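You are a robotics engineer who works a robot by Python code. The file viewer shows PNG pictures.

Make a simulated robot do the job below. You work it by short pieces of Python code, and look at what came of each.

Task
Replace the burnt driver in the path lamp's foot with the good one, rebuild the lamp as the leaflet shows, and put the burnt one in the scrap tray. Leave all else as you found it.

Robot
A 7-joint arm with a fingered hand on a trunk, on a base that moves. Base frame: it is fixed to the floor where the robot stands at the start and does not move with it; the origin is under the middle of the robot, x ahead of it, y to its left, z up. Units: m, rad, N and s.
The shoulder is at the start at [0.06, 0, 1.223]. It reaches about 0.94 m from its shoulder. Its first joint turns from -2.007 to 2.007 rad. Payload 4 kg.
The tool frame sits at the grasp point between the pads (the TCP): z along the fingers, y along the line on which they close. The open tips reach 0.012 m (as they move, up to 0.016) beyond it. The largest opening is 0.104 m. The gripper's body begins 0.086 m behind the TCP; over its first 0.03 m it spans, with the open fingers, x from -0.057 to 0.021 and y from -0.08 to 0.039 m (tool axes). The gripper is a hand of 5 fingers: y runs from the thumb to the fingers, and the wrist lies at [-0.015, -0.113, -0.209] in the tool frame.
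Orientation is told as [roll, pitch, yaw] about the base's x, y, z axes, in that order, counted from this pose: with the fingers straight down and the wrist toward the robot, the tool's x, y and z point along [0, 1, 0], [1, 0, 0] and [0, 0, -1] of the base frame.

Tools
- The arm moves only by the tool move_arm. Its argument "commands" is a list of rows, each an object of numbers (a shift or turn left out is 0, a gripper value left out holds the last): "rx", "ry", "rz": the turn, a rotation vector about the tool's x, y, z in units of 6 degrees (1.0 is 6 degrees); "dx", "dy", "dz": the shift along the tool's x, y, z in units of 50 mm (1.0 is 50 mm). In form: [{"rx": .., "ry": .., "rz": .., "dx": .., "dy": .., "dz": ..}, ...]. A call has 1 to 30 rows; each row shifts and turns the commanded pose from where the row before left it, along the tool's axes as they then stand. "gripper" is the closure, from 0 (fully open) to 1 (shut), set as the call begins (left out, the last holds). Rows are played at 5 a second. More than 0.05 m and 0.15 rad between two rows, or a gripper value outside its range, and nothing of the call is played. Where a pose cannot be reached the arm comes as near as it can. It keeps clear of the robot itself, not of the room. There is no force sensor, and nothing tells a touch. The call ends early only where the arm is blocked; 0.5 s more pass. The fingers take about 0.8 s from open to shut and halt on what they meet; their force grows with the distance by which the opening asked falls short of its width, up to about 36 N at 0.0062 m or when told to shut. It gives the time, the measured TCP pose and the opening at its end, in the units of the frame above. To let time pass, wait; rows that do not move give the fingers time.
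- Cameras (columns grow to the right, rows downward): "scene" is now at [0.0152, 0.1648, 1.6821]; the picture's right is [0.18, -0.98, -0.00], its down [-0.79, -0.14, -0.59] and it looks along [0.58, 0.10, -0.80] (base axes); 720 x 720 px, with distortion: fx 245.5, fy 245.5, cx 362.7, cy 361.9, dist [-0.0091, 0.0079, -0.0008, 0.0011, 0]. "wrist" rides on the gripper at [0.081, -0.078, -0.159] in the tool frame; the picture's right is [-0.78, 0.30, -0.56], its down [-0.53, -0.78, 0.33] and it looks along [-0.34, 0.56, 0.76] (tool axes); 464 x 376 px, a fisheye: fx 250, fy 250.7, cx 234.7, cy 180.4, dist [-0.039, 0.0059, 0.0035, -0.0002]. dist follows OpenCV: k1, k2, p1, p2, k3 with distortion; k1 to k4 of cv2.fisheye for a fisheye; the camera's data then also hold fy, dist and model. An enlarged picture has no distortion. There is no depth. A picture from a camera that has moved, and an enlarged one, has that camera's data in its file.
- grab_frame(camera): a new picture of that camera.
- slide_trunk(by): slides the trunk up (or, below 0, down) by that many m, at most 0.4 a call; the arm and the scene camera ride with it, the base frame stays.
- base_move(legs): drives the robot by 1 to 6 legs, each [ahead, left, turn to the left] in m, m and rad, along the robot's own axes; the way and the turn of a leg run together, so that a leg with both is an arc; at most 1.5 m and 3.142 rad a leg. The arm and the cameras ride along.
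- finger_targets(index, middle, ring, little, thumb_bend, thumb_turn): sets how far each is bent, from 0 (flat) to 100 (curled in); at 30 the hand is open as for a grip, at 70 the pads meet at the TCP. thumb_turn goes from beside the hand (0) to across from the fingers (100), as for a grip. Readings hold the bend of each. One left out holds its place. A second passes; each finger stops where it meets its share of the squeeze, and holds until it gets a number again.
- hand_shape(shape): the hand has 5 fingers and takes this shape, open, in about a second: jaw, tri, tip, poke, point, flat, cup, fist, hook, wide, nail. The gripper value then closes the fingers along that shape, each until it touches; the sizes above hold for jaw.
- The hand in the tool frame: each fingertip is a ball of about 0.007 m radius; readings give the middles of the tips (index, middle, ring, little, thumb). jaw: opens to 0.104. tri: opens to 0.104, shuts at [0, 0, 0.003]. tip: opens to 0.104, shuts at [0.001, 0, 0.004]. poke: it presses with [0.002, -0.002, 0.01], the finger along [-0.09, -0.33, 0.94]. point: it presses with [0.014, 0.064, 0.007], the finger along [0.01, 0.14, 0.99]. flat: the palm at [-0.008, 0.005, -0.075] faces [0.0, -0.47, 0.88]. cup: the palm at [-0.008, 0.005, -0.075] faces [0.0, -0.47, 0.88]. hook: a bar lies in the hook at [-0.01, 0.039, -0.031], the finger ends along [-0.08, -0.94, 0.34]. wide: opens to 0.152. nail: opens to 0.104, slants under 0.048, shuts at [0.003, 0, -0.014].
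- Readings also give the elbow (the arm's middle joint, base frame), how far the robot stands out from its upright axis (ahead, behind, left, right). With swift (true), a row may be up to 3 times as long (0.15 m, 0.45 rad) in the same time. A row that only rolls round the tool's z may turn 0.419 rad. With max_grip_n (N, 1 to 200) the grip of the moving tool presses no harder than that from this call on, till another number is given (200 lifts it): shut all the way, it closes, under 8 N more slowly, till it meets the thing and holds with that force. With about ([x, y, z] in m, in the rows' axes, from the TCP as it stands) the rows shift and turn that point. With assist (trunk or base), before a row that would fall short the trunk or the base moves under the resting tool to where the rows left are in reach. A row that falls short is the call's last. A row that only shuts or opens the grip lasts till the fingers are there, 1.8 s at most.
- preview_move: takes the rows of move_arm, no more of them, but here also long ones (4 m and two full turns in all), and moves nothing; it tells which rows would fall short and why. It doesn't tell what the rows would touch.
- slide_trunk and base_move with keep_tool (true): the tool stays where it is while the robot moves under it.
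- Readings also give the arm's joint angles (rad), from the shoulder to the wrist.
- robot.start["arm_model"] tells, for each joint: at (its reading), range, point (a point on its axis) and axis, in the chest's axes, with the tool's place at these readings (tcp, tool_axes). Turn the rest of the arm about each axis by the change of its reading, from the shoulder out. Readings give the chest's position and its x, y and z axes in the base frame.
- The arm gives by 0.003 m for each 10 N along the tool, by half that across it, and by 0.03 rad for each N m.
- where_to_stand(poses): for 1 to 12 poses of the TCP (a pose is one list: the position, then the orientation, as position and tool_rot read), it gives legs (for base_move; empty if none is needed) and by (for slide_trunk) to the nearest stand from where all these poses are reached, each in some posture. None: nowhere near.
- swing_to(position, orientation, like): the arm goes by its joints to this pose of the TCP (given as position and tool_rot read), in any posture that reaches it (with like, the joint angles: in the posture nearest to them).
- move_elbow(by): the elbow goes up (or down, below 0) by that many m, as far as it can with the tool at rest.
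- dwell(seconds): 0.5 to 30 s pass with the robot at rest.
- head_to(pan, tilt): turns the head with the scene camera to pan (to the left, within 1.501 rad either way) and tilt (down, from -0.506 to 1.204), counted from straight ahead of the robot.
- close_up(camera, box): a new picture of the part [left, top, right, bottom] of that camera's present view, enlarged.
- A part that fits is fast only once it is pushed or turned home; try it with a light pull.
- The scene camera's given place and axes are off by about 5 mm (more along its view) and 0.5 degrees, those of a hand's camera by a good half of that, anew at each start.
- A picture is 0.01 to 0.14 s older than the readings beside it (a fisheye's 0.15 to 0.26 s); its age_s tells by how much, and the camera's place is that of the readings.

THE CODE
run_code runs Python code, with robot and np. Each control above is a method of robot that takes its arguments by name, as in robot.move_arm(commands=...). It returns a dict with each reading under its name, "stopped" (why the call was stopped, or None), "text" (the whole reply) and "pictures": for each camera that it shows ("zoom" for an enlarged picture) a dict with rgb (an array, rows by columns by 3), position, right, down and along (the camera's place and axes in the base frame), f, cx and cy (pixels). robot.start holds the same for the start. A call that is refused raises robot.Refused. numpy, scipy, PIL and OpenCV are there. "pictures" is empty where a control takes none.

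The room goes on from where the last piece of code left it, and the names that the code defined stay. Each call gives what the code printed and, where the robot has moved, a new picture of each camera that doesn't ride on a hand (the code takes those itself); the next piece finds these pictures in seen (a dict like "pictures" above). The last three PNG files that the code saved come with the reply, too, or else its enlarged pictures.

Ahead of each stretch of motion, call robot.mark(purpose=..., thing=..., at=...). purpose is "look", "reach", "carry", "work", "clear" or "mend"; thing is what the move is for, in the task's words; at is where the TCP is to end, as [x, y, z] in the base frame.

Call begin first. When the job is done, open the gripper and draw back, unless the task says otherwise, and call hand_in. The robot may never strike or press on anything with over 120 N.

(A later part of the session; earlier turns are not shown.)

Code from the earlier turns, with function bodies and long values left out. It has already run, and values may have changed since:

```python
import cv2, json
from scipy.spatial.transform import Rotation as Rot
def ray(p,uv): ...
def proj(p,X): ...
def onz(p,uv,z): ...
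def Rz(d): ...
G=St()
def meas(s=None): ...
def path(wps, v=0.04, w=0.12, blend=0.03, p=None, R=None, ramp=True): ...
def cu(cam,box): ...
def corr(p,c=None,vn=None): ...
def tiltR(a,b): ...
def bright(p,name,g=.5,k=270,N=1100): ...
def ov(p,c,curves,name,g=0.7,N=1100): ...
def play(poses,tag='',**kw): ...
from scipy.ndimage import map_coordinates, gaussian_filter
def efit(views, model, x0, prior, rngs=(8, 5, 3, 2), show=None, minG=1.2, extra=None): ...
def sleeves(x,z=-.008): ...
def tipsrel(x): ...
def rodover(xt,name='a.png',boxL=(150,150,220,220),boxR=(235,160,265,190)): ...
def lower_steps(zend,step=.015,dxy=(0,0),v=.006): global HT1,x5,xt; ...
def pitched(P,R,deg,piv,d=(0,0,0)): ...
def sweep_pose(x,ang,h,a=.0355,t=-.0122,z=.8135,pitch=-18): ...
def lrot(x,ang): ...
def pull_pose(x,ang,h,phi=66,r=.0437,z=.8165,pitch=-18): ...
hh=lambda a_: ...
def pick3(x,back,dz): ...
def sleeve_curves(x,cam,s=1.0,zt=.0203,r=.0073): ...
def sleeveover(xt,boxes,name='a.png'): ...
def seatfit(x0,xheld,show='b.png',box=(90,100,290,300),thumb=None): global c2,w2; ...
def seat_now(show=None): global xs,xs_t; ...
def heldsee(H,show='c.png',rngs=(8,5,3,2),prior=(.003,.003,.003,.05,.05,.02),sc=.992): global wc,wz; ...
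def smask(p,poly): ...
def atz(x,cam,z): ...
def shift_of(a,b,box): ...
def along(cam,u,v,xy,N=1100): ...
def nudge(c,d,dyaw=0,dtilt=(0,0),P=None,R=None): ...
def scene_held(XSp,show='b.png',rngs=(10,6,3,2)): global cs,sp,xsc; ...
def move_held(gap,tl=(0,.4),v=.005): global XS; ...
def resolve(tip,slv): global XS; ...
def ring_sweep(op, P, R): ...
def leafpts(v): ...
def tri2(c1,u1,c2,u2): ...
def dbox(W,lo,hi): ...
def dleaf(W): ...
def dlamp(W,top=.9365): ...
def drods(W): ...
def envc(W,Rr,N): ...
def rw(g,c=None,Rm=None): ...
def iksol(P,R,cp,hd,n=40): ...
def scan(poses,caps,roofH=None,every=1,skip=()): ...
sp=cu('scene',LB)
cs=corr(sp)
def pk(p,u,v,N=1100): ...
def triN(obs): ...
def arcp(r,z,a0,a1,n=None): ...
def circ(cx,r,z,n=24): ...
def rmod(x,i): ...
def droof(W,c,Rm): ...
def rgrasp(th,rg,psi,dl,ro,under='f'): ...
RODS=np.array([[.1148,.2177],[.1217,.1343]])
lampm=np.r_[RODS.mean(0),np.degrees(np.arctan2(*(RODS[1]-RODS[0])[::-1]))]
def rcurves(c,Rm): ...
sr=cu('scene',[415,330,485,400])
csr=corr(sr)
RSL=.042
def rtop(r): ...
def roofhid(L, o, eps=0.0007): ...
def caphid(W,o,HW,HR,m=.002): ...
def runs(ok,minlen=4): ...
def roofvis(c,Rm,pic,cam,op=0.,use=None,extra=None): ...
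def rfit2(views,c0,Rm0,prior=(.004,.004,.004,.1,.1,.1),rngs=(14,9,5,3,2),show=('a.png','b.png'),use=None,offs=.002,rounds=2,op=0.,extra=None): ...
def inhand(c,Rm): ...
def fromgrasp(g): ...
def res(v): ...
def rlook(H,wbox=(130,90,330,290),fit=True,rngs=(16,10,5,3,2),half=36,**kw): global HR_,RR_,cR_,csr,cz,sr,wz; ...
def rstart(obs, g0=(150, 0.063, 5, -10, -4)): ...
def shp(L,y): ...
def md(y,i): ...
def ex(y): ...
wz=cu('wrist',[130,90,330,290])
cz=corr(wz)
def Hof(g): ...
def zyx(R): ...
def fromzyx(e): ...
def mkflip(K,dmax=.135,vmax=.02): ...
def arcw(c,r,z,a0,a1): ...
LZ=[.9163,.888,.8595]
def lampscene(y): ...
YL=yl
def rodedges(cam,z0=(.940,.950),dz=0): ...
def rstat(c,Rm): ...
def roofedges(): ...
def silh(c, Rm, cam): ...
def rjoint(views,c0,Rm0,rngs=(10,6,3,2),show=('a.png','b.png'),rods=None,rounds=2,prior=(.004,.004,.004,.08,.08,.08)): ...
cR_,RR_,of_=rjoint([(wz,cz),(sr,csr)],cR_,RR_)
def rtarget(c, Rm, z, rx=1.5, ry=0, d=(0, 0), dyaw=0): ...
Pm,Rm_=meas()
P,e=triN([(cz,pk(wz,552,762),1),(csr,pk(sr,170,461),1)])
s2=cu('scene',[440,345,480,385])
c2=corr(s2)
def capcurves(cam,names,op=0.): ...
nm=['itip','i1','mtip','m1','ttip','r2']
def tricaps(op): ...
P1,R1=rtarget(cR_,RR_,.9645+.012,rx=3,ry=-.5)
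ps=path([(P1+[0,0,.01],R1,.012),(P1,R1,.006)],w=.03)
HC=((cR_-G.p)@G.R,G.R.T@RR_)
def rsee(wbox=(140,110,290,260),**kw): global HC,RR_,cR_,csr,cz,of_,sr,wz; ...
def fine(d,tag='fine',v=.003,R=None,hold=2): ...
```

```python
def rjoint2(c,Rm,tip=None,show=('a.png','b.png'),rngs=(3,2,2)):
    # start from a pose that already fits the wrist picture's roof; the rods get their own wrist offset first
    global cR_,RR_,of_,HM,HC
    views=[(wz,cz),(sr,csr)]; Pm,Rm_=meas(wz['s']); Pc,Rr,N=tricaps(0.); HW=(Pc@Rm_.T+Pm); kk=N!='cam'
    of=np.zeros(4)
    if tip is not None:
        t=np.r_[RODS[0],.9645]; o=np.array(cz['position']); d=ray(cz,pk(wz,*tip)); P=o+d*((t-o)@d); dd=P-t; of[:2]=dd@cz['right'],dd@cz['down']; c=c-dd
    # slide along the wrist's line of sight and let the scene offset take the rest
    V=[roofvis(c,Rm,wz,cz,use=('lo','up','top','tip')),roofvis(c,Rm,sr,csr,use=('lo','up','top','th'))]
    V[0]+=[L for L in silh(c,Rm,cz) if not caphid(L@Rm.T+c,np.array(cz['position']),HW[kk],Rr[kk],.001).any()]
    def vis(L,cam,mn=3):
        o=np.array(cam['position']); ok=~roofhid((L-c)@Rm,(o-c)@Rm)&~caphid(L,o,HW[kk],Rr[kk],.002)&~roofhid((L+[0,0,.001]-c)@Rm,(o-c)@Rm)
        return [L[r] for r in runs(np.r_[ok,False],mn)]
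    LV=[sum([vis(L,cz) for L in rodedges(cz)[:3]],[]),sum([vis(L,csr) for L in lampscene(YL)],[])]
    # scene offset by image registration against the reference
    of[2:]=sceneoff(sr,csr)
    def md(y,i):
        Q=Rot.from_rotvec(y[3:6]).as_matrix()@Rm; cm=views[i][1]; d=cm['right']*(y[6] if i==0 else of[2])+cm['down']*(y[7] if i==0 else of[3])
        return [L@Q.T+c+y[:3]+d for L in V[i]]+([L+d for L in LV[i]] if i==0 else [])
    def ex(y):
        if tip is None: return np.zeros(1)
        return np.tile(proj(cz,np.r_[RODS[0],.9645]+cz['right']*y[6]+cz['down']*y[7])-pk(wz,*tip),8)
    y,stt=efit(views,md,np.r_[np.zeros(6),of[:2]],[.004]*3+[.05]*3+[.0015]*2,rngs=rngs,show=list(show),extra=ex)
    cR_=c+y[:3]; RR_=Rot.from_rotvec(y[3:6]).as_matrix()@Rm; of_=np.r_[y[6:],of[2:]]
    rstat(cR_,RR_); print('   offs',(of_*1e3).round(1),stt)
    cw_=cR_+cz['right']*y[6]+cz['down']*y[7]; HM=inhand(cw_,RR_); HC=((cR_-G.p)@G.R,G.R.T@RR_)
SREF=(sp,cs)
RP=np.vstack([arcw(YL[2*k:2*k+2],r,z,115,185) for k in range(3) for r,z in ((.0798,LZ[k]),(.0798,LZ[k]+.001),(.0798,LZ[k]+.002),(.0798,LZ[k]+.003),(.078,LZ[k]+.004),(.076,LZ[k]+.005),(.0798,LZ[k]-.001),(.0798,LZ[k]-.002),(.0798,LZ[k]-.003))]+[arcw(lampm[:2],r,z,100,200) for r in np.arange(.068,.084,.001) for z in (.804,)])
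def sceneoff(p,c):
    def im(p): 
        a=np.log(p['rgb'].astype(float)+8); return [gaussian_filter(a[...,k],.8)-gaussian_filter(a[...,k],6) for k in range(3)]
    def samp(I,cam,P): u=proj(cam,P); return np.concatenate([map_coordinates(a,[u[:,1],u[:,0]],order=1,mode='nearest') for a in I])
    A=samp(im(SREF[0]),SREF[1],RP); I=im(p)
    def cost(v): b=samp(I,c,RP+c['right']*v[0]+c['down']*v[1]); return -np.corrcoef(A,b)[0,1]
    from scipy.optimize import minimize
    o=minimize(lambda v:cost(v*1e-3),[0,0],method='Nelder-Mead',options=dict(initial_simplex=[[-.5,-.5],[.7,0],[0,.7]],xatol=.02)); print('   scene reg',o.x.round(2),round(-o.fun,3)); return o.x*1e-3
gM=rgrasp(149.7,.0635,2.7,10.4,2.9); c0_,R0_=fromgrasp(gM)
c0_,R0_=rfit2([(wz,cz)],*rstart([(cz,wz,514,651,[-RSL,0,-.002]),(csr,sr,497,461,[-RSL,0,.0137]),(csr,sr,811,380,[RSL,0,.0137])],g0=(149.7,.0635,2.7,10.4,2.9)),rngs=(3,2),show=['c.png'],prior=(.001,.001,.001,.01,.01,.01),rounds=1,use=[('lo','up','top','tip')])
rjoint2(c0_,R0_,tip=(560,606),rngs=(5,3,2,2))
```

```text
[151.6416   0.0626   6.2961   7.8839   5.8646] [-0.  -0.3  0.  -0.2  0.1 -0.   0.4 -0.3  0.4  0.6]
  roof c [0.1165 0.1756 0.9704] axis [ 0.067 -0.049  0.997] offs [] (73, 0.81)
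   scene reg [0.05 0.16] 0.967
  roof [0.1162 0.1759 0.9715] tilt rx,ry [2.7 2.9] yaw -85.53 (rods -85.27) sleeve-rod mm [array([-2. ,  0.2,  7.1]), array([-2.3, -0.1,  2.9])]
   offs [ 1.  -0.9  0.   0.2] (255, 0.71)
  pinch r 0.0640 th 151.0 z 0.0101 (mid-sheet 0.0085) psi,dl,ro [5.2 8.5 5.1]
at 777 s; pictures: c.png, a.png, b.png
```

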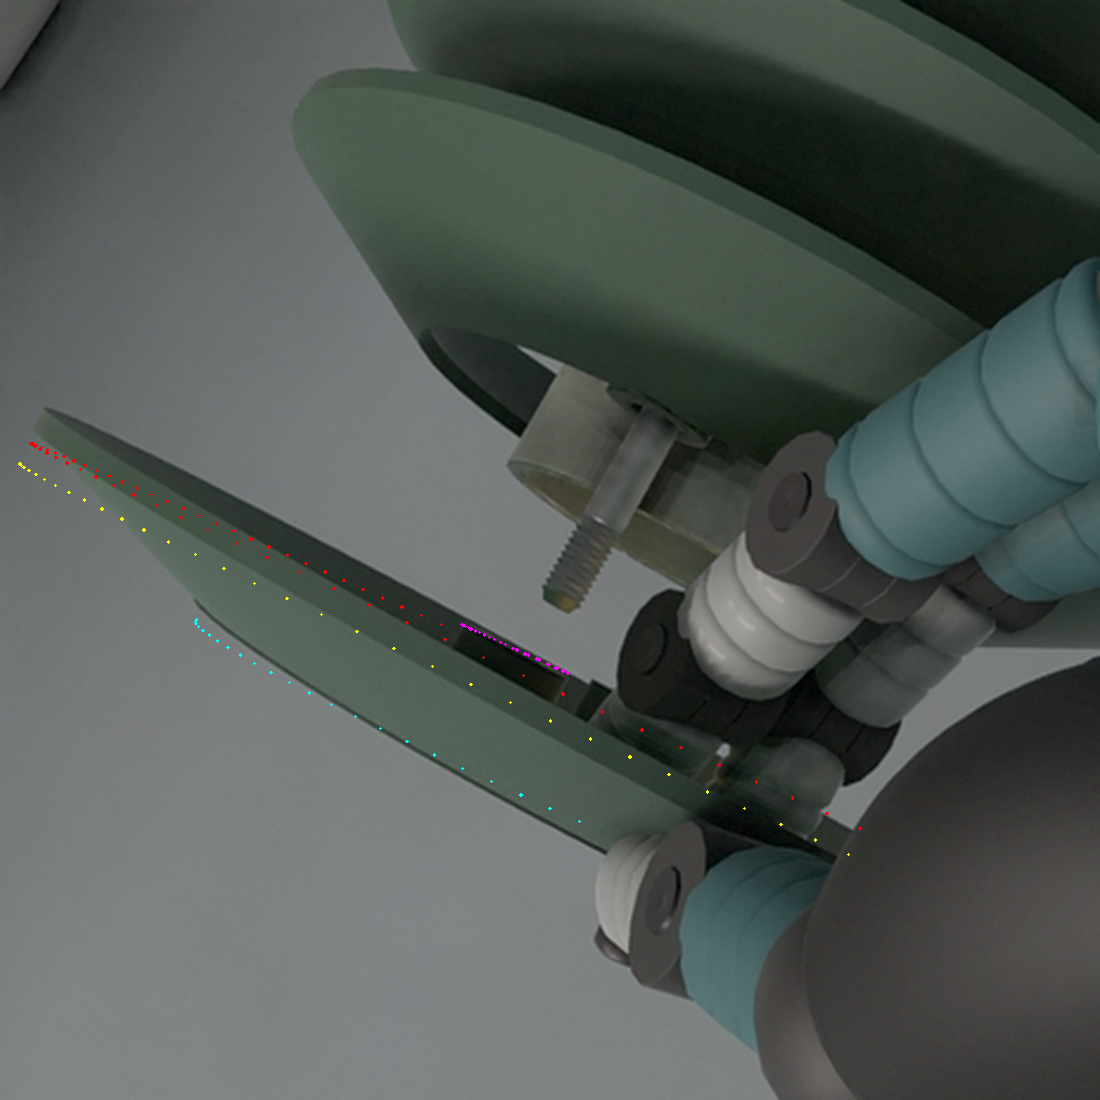

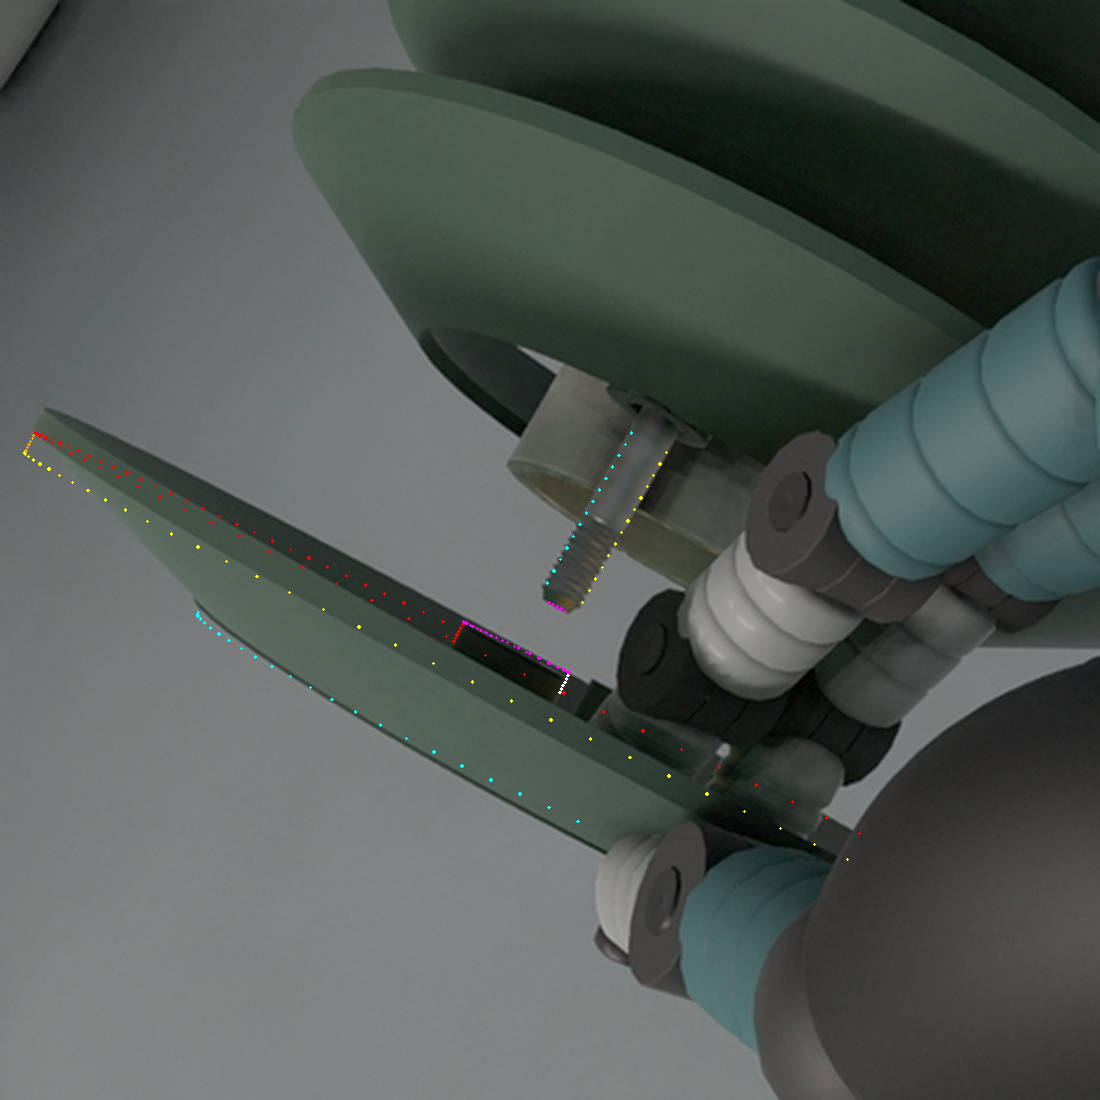

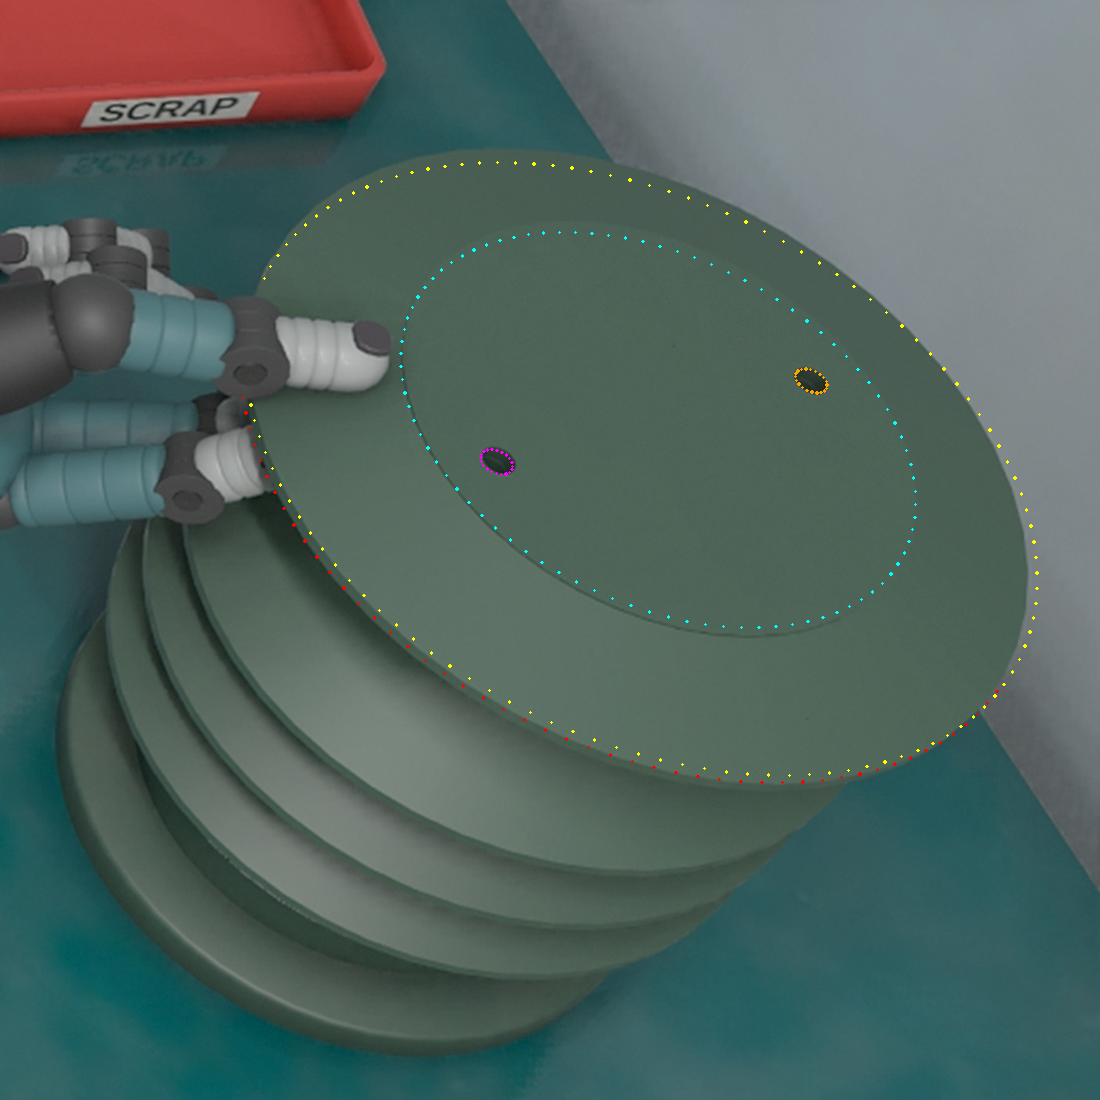

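```python
c0_,R0_=fromgrasp(gM); c0_=c0_-meas()[1][:,1]*.002
c0_,R0_=rfit2([(wz,cz)],c0_,R0_,rngs=(4,3,2),show=['c.png'],prior=(.001,.001,.001,.01,.01,.01),rounds=1,use=[('lo','up','top','tip')])
rjoint2(c0_,R0_,tip=(561,606),rngs=(5,3,2,2))
```

```text
roof c [0.1199 0.187  0.9706] axis [-0.002 -0.054  0.999] offs [] (141, 0.33)
   scene reg [0.05 0.16] 0.967
  roof [0.1191 0.1866 0.9718] tilt rx,ry [ 3.1 -0.1] yaw -83.37 (rods -85.27) sleeve-rod mm [array([-0.5, 10.6,  7.6]), array([ 2.3, 10.7,  3.1])]
   offs [ 0.9 -0.9  0.   0.2] (255, 0.43)
  pinch r 0.0534 th 146.4 z 0.0086 (mid-sheet 0.0115) psi,dl,ro [ 1.9 10.3  3.5]
at 777 s; pictures: c.png, a.png, b.png
```

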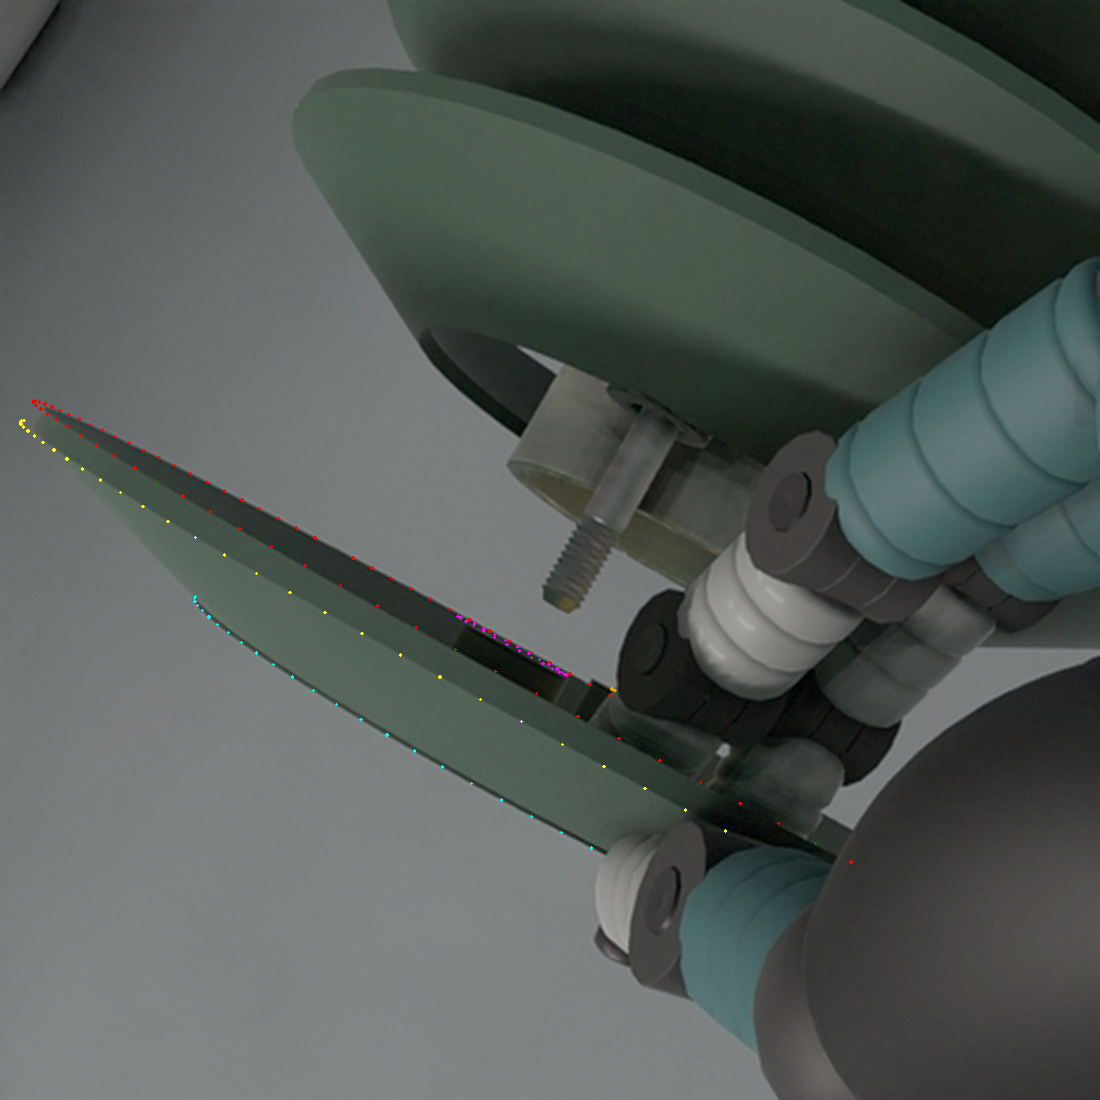

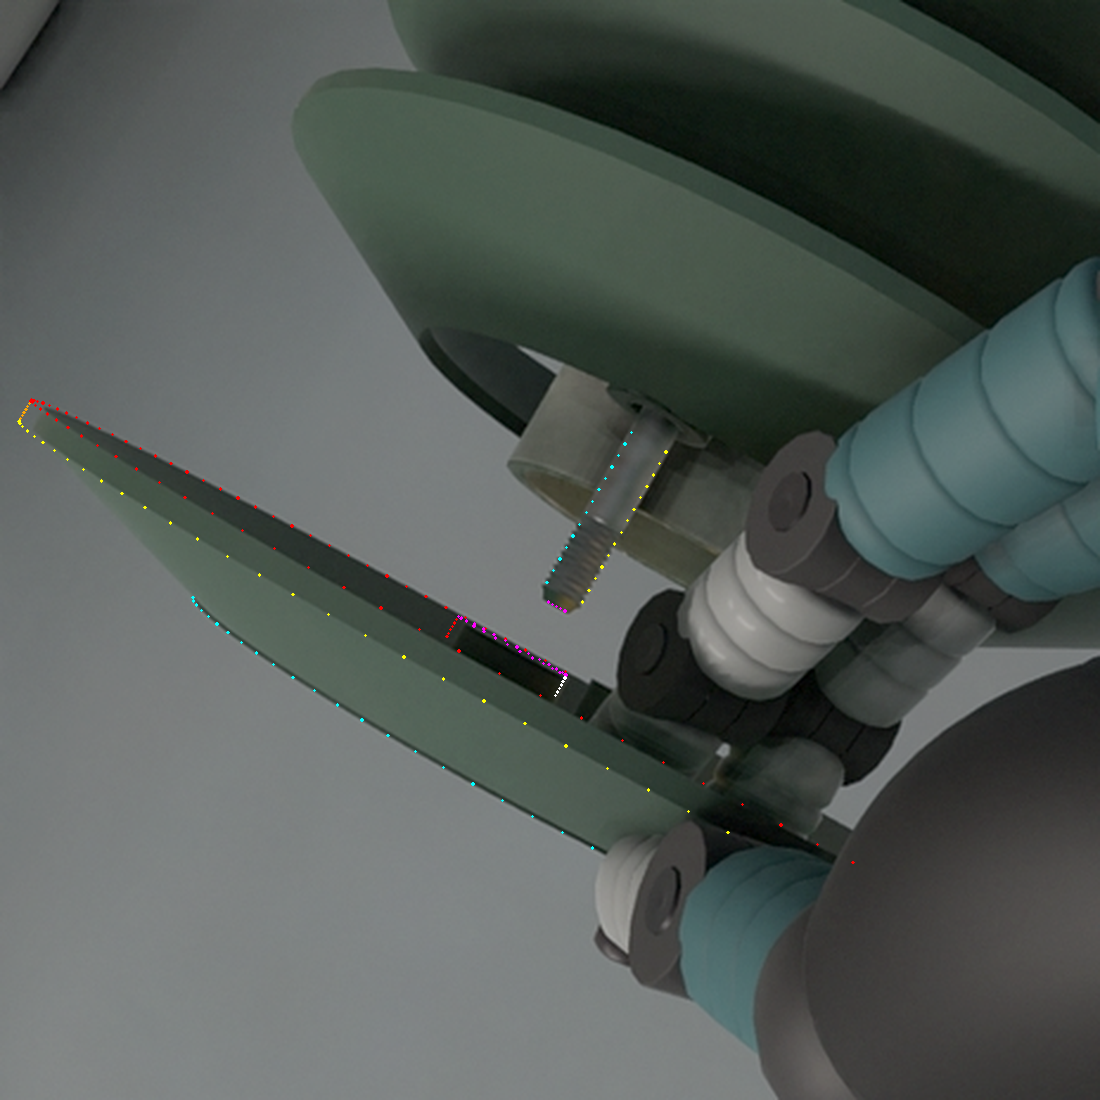

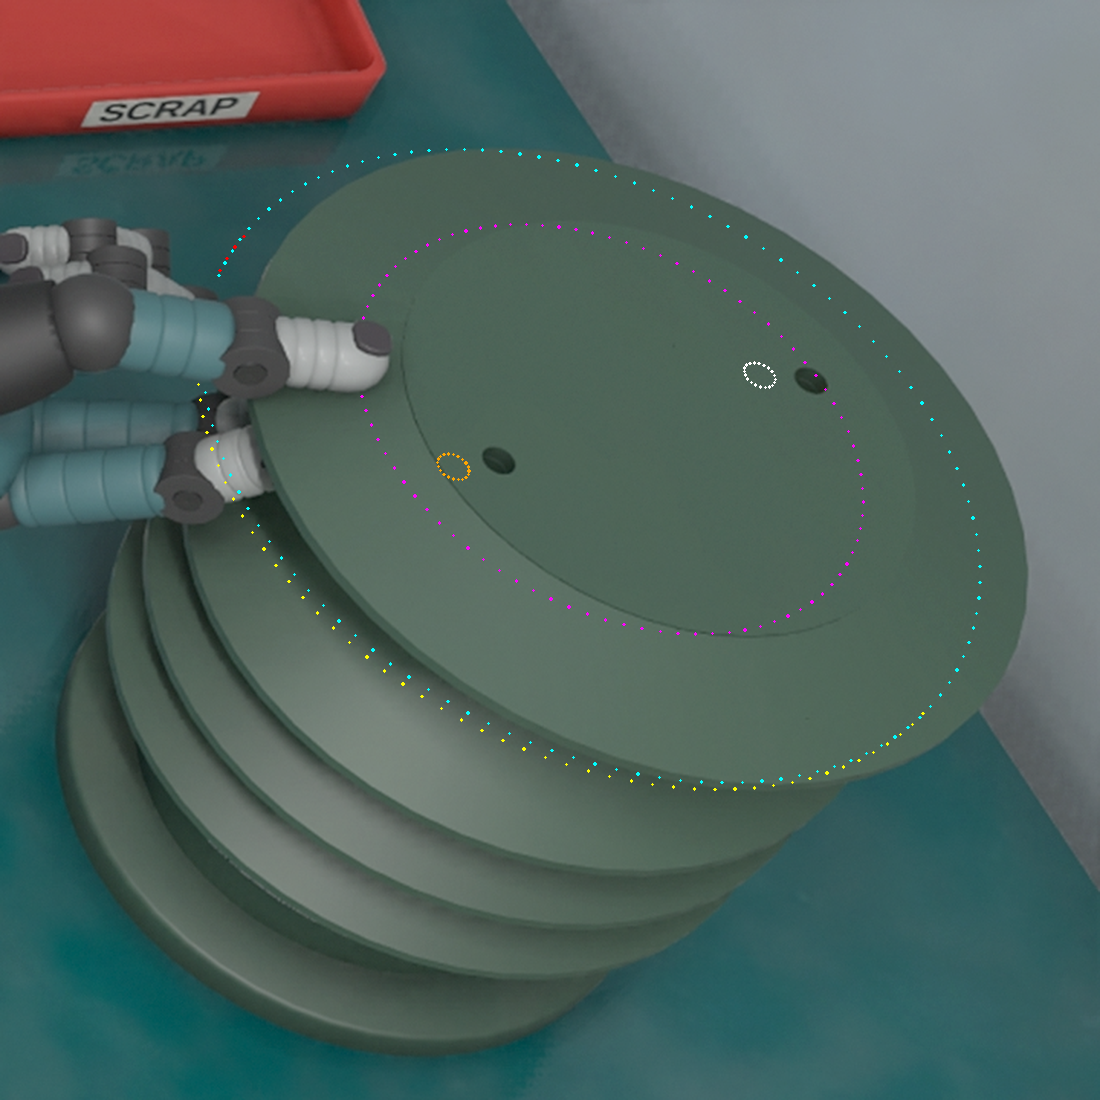

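```python
R0_=tiltR(np.radians(3.1),np.radians(-.2))@Rz(-85.45); c0_=np.array([.116,.176,.972])+cz['right']*.0009-cz['down']*.0009
rjoint2(c0_,R0_,tip=(561,606),rngs=(4,3,2,2))
```

```text
scene reg [0.05 0.16] 0.967
  roof [0.1163 0.177  0.9727] tilt rx,ry [ 3.2 -0.3] yaw -85.46 (rods -85.27) sleeve-rod mm [array([-1.8,  1.2,  8.5]), array([-2.,  1.,  4.])]
   offs [ 1.4 -1.8  0.   0.2] (431, 0.25)
  pinch r 0.0631 th 150.1 z 0.0079 (mid-sheet 0.0088) psi,dl,ro [ 3.3 10.5  2.9]
at 777 s; pictures: a.png, b.png
```

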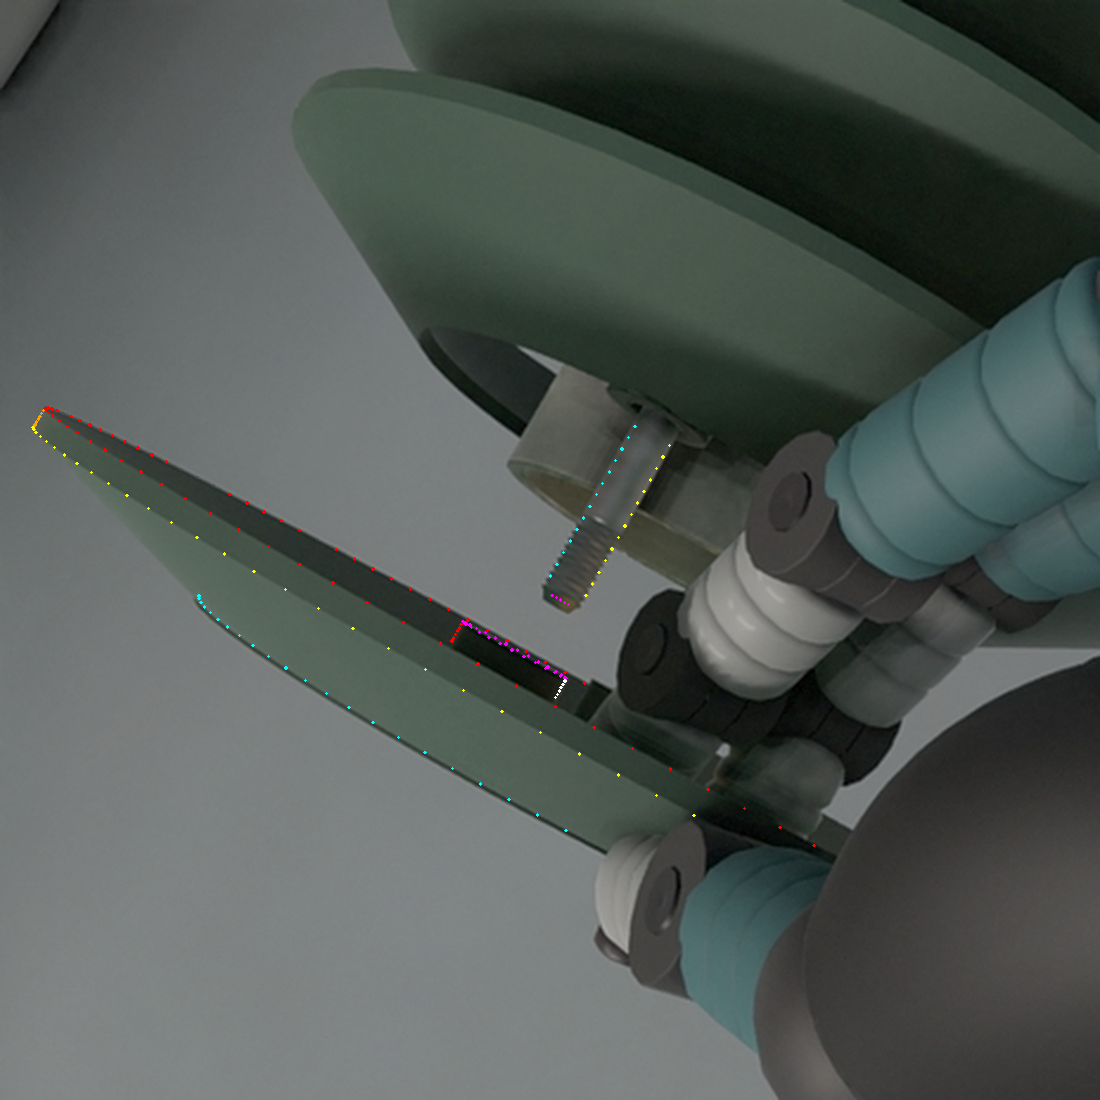

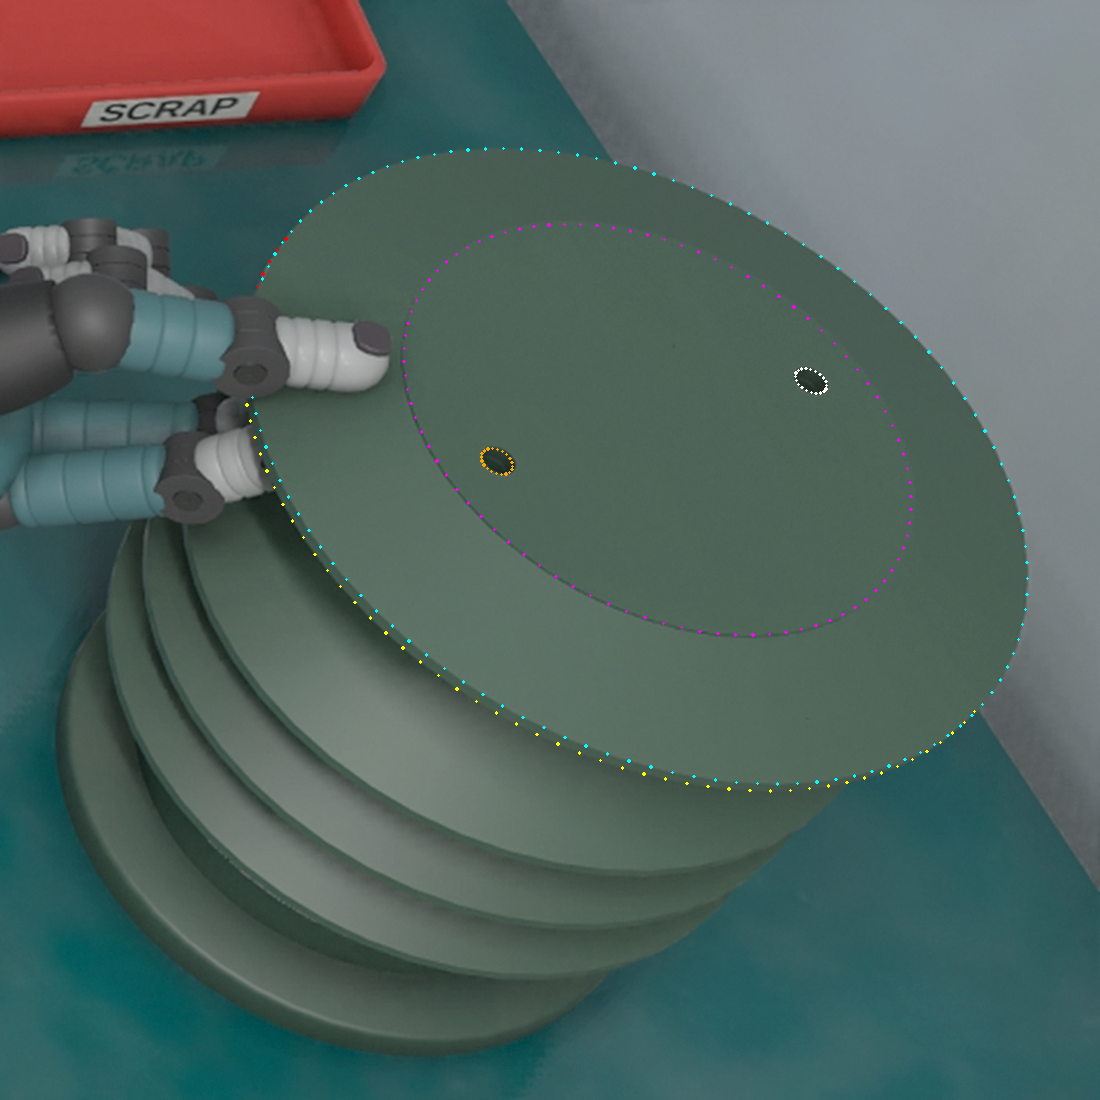

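```python
WB=(140,110,290,260)
def findtip(wz_,ref):
    # match the near rod's threaded end against a reference picture
    def im(p): return cv2.resize(cv2.cvtColor(p['rgb'],cv2.COLOR_RGB2GRAY),(1100,1100),interpolation=cv2.INTER_CUBIC).astype(np.float32)
    A=im(ref[0]); u,v=ref[1]; Tm=A[v-50:v+16,u-28:u+40]; r=cv2.matchTemplate(im(wz_)[400:760,430:700],Tm,cv2.TM_CCOEFF_NORMED); j,i=np.unravel_index(r.argmax(),r.shape); print('   tip',(i+430+28,j+400+50),round(float(r.max()),2)); return (i+430+28,j+400+50)
TIPREF=(wz,(561,606))
def rsee2(tip='auto',**kw):
    global wz,cz,sr,csr
    wz=cu('wrist',list(WB)); cz=corr(wz); sr=cu('scene',[456,348,528,420]); csr=corr(sr); Pm,Rm_=meas()
    rjoint2(Pm+Rm_@HM[0],Rm_@HM[1],tip=findtip(wz,TIPREF) if tip=='auto' else tip,**kw)
fine([.0022,-.0007,-.001])
rsee2(rngs=(4,3,2,2))
```

```text
fine t 777.9 stop None pos [0.1456 0.2351 0.9785] err mm [-1.3  0.3  1.5] rot [ 0.22  0.48 -0.02] open 0.0 q [-0.51  1.5  -0.6   1.18  2.48 -1.23  2.42] elb [0.09 0.6  1.25]
   tip (np.int64(545), np.int64(601)) 0.99
   scene reg [-0.    0.18] 0.965
  roof [0.1184 0.1767 0.9715] tilt rx,ry [ 2.2 -0.8] yaw -85.08 (rods -85.27) sleeve-rod mm [array([0. , 0.9, 6.6]), array([0.3, 0.7, 3.4])]
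   offs [ 0.5  1.  -0.   0.2] (306, 0.47)
  pinch r 0.0635 th 150.7 z 0.0066 (mid-sheet 0.0086) psi,dl,ro [3.6 9.9 1.7]
at 778 s; pictures: scene, a.png, b.png
```

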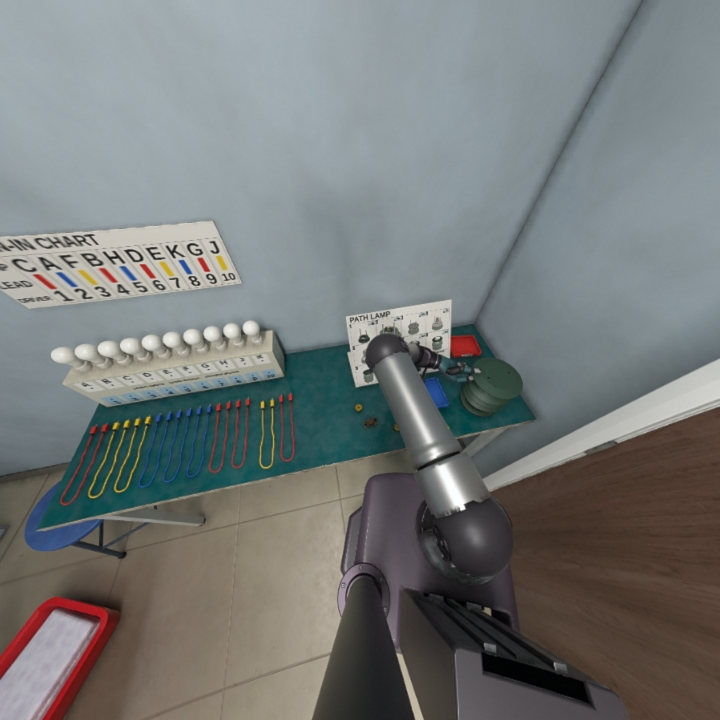

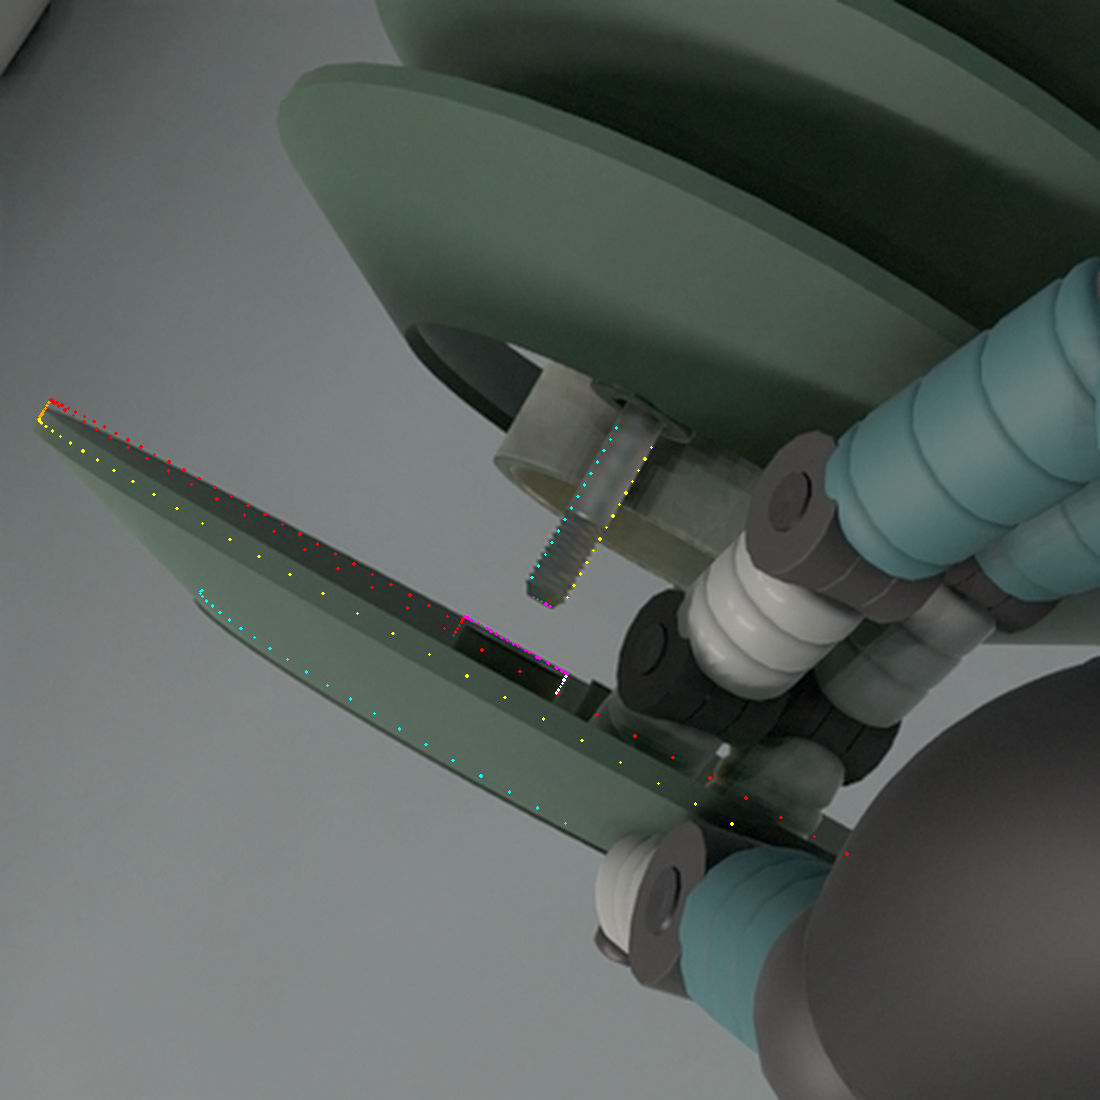

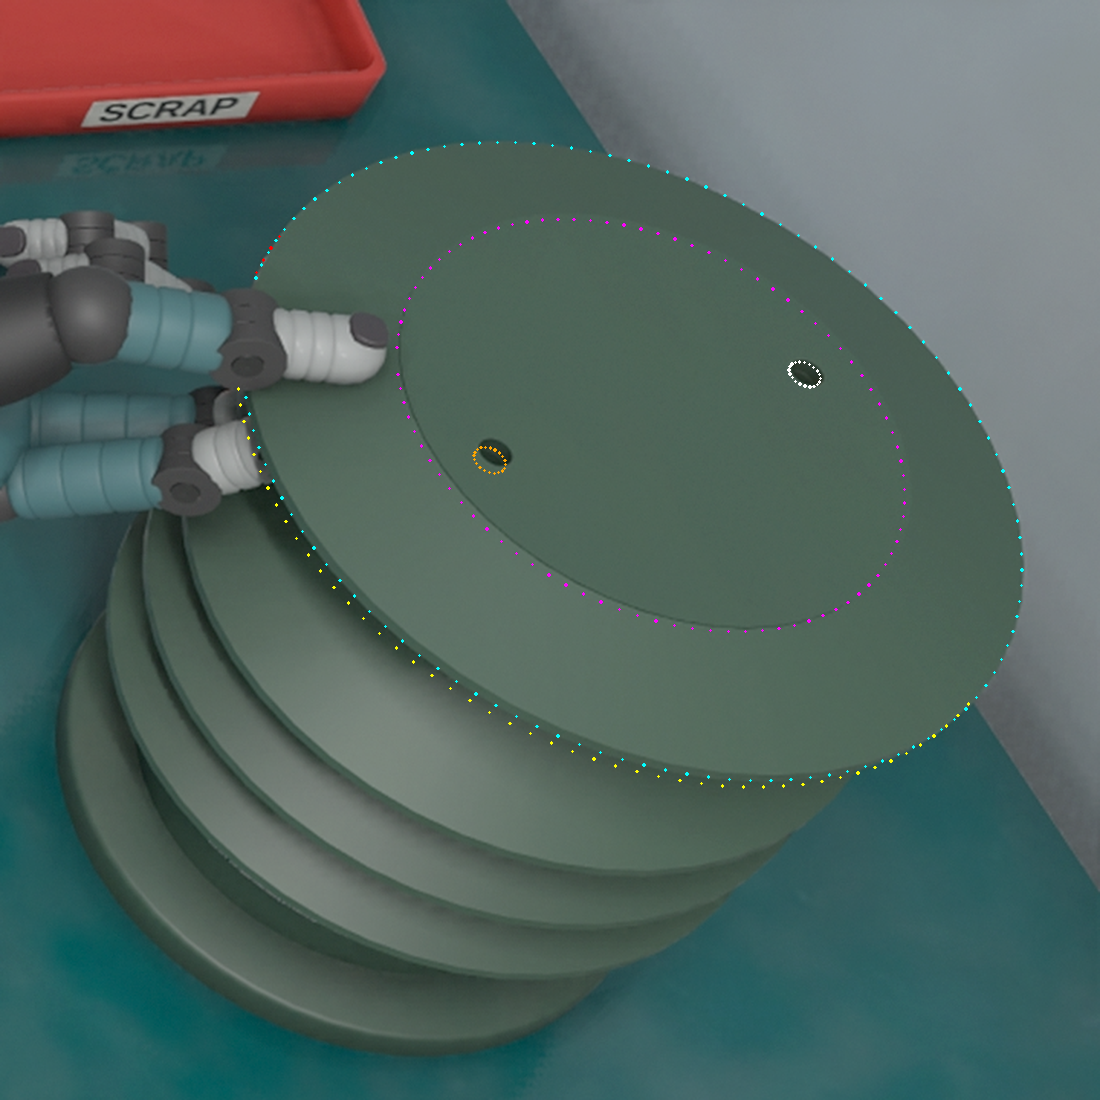

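```python
def holepx(p,guess):
    g=cv2.resize(cv2.cvtColor(p['rgb'],cv2.COLOR_RGB2GRAY),(1100,1100),interpolation=cv2.INTER_CUBIC).astype(float); out=[]
    for u,v in guess:
        for it in range(3):
            u,v=int(round(u)),int(round(v)); w=g[v-32:v+33,u-32:u+33]; bg=np.median(w); m=w<bg-.45*(bg-w.min()); m=cv2.morphologyEx(m.astype('uint8'),cv2.MORPH_CLOSE,np.ones((7,7)))
            n,lab,st_,ce=cv2.connectedComponentsWithStats(m); k=1+st_[1:,4].argmax(); u,v=u-32+ce[k][0],v-32+ce[k][1]
        out.append((u+.5,v+.5))
    return out
def rpoints(tip,slv=(514,651),rx=3.2,ry=-.3,guess=None):
    t=np.r_[RODS[0],.9645]; o=np.array(cz['position']); D=np.linalg.norm((t-o)[:2])
    def at(uv): d=ray(cz,pk(wz,*uv)); return o+d*D/np.linalg.norm(d[:2])
    dv=at(slv)-at(tip); u=(t-o)[:2]/D; lat=dv[:2]@[-u[1],u[0]]; gap=dv[2]
    n=tiltR(np.radians(rx),np.radians(ry))[:,2]; so=sceneoff(sr,csr); sh=csr['right']*so[0]+csr['down']*so[1]
    zs=[.9645+gap+.0157,.9645+gap+.0157-.084*np.sin(np.radians(rx))]
    guess=guess or [(proj(csr,np.r_[q,z])+.5)*1100/sr['rgb'].shape[1] for q,z in zip(RODS,zs)]
    hp=holepx(sr,guess); E=[(onz(csr,pk(sr,*h),z+sh[2])-sh-n*.0157-np.r_[q,.9645])*1e3 for h,z,q in zip(hp,zs,RODS)]
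    print('  wrist: gap %.1f lateral %.1f (dir %s)'%(gap*1e3,lat*1e3,np.round([-u[1],u[0]],2)),'| scene holes',np.round(hp,1).tolist(),'sleeve-rod',[e.round(1) for e in E]); return E
E=rpoints((545,601))
```

```text
scene reg [-0.    0.18] 0.965
  wrist: gap 7.5 lateral -0.3 (dir [ 0.98 -0.19]) | scene holes [[495.6, 452.5], [807.1, 373.1]] sleeve-rod [array([ 1. , -0.5,  7.5]), array([ 0.7, -0.3,  2.8])]
at 778 s; pictures: none, as the robot has not moved
```

```python
def rpics():
    global wz,cz,sr,csr
    wz=cu('wrist',list(WB)); cz=corr(wz); sr=cu('scene',[456,348,528,420]); csr=corr(sr); bright(wz,'a.png',.55,280); bright(sr,'b.png',.7,255)
wzA=wz
fine([0,0,-.006],v=.0015)
rpics(); tp=findtip(wz,TIPREF); E=rpoints(tp)
```

```text
fine t 779.2 stop None pos [0.1459 0.2335 0.9731] err mm [-1.  -1.2  2.1] rot [ 0.2   0.43 -0.12] open 0.0 q [-0.5   1.51 -0.59  1.16  2.48 -1.24  2.42] elb [0.09 0.6  1.24]
   tip (np.int64(614), np.int64(549)) 0.73
   scene reg [-0.05  0.18] 0.866
  wrist: gap 17.7 lateral -4.8 (dir [ 0.98 -0.19]) | scene holes [[485.1, 467.1], [796.1, 390.4]] sleeve-rod [array([-7.1, 11.2, 17.7]), array([-8.1, 13.4, 13. ])]
at 779 s; pictures: scene, a.png, b.png
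```

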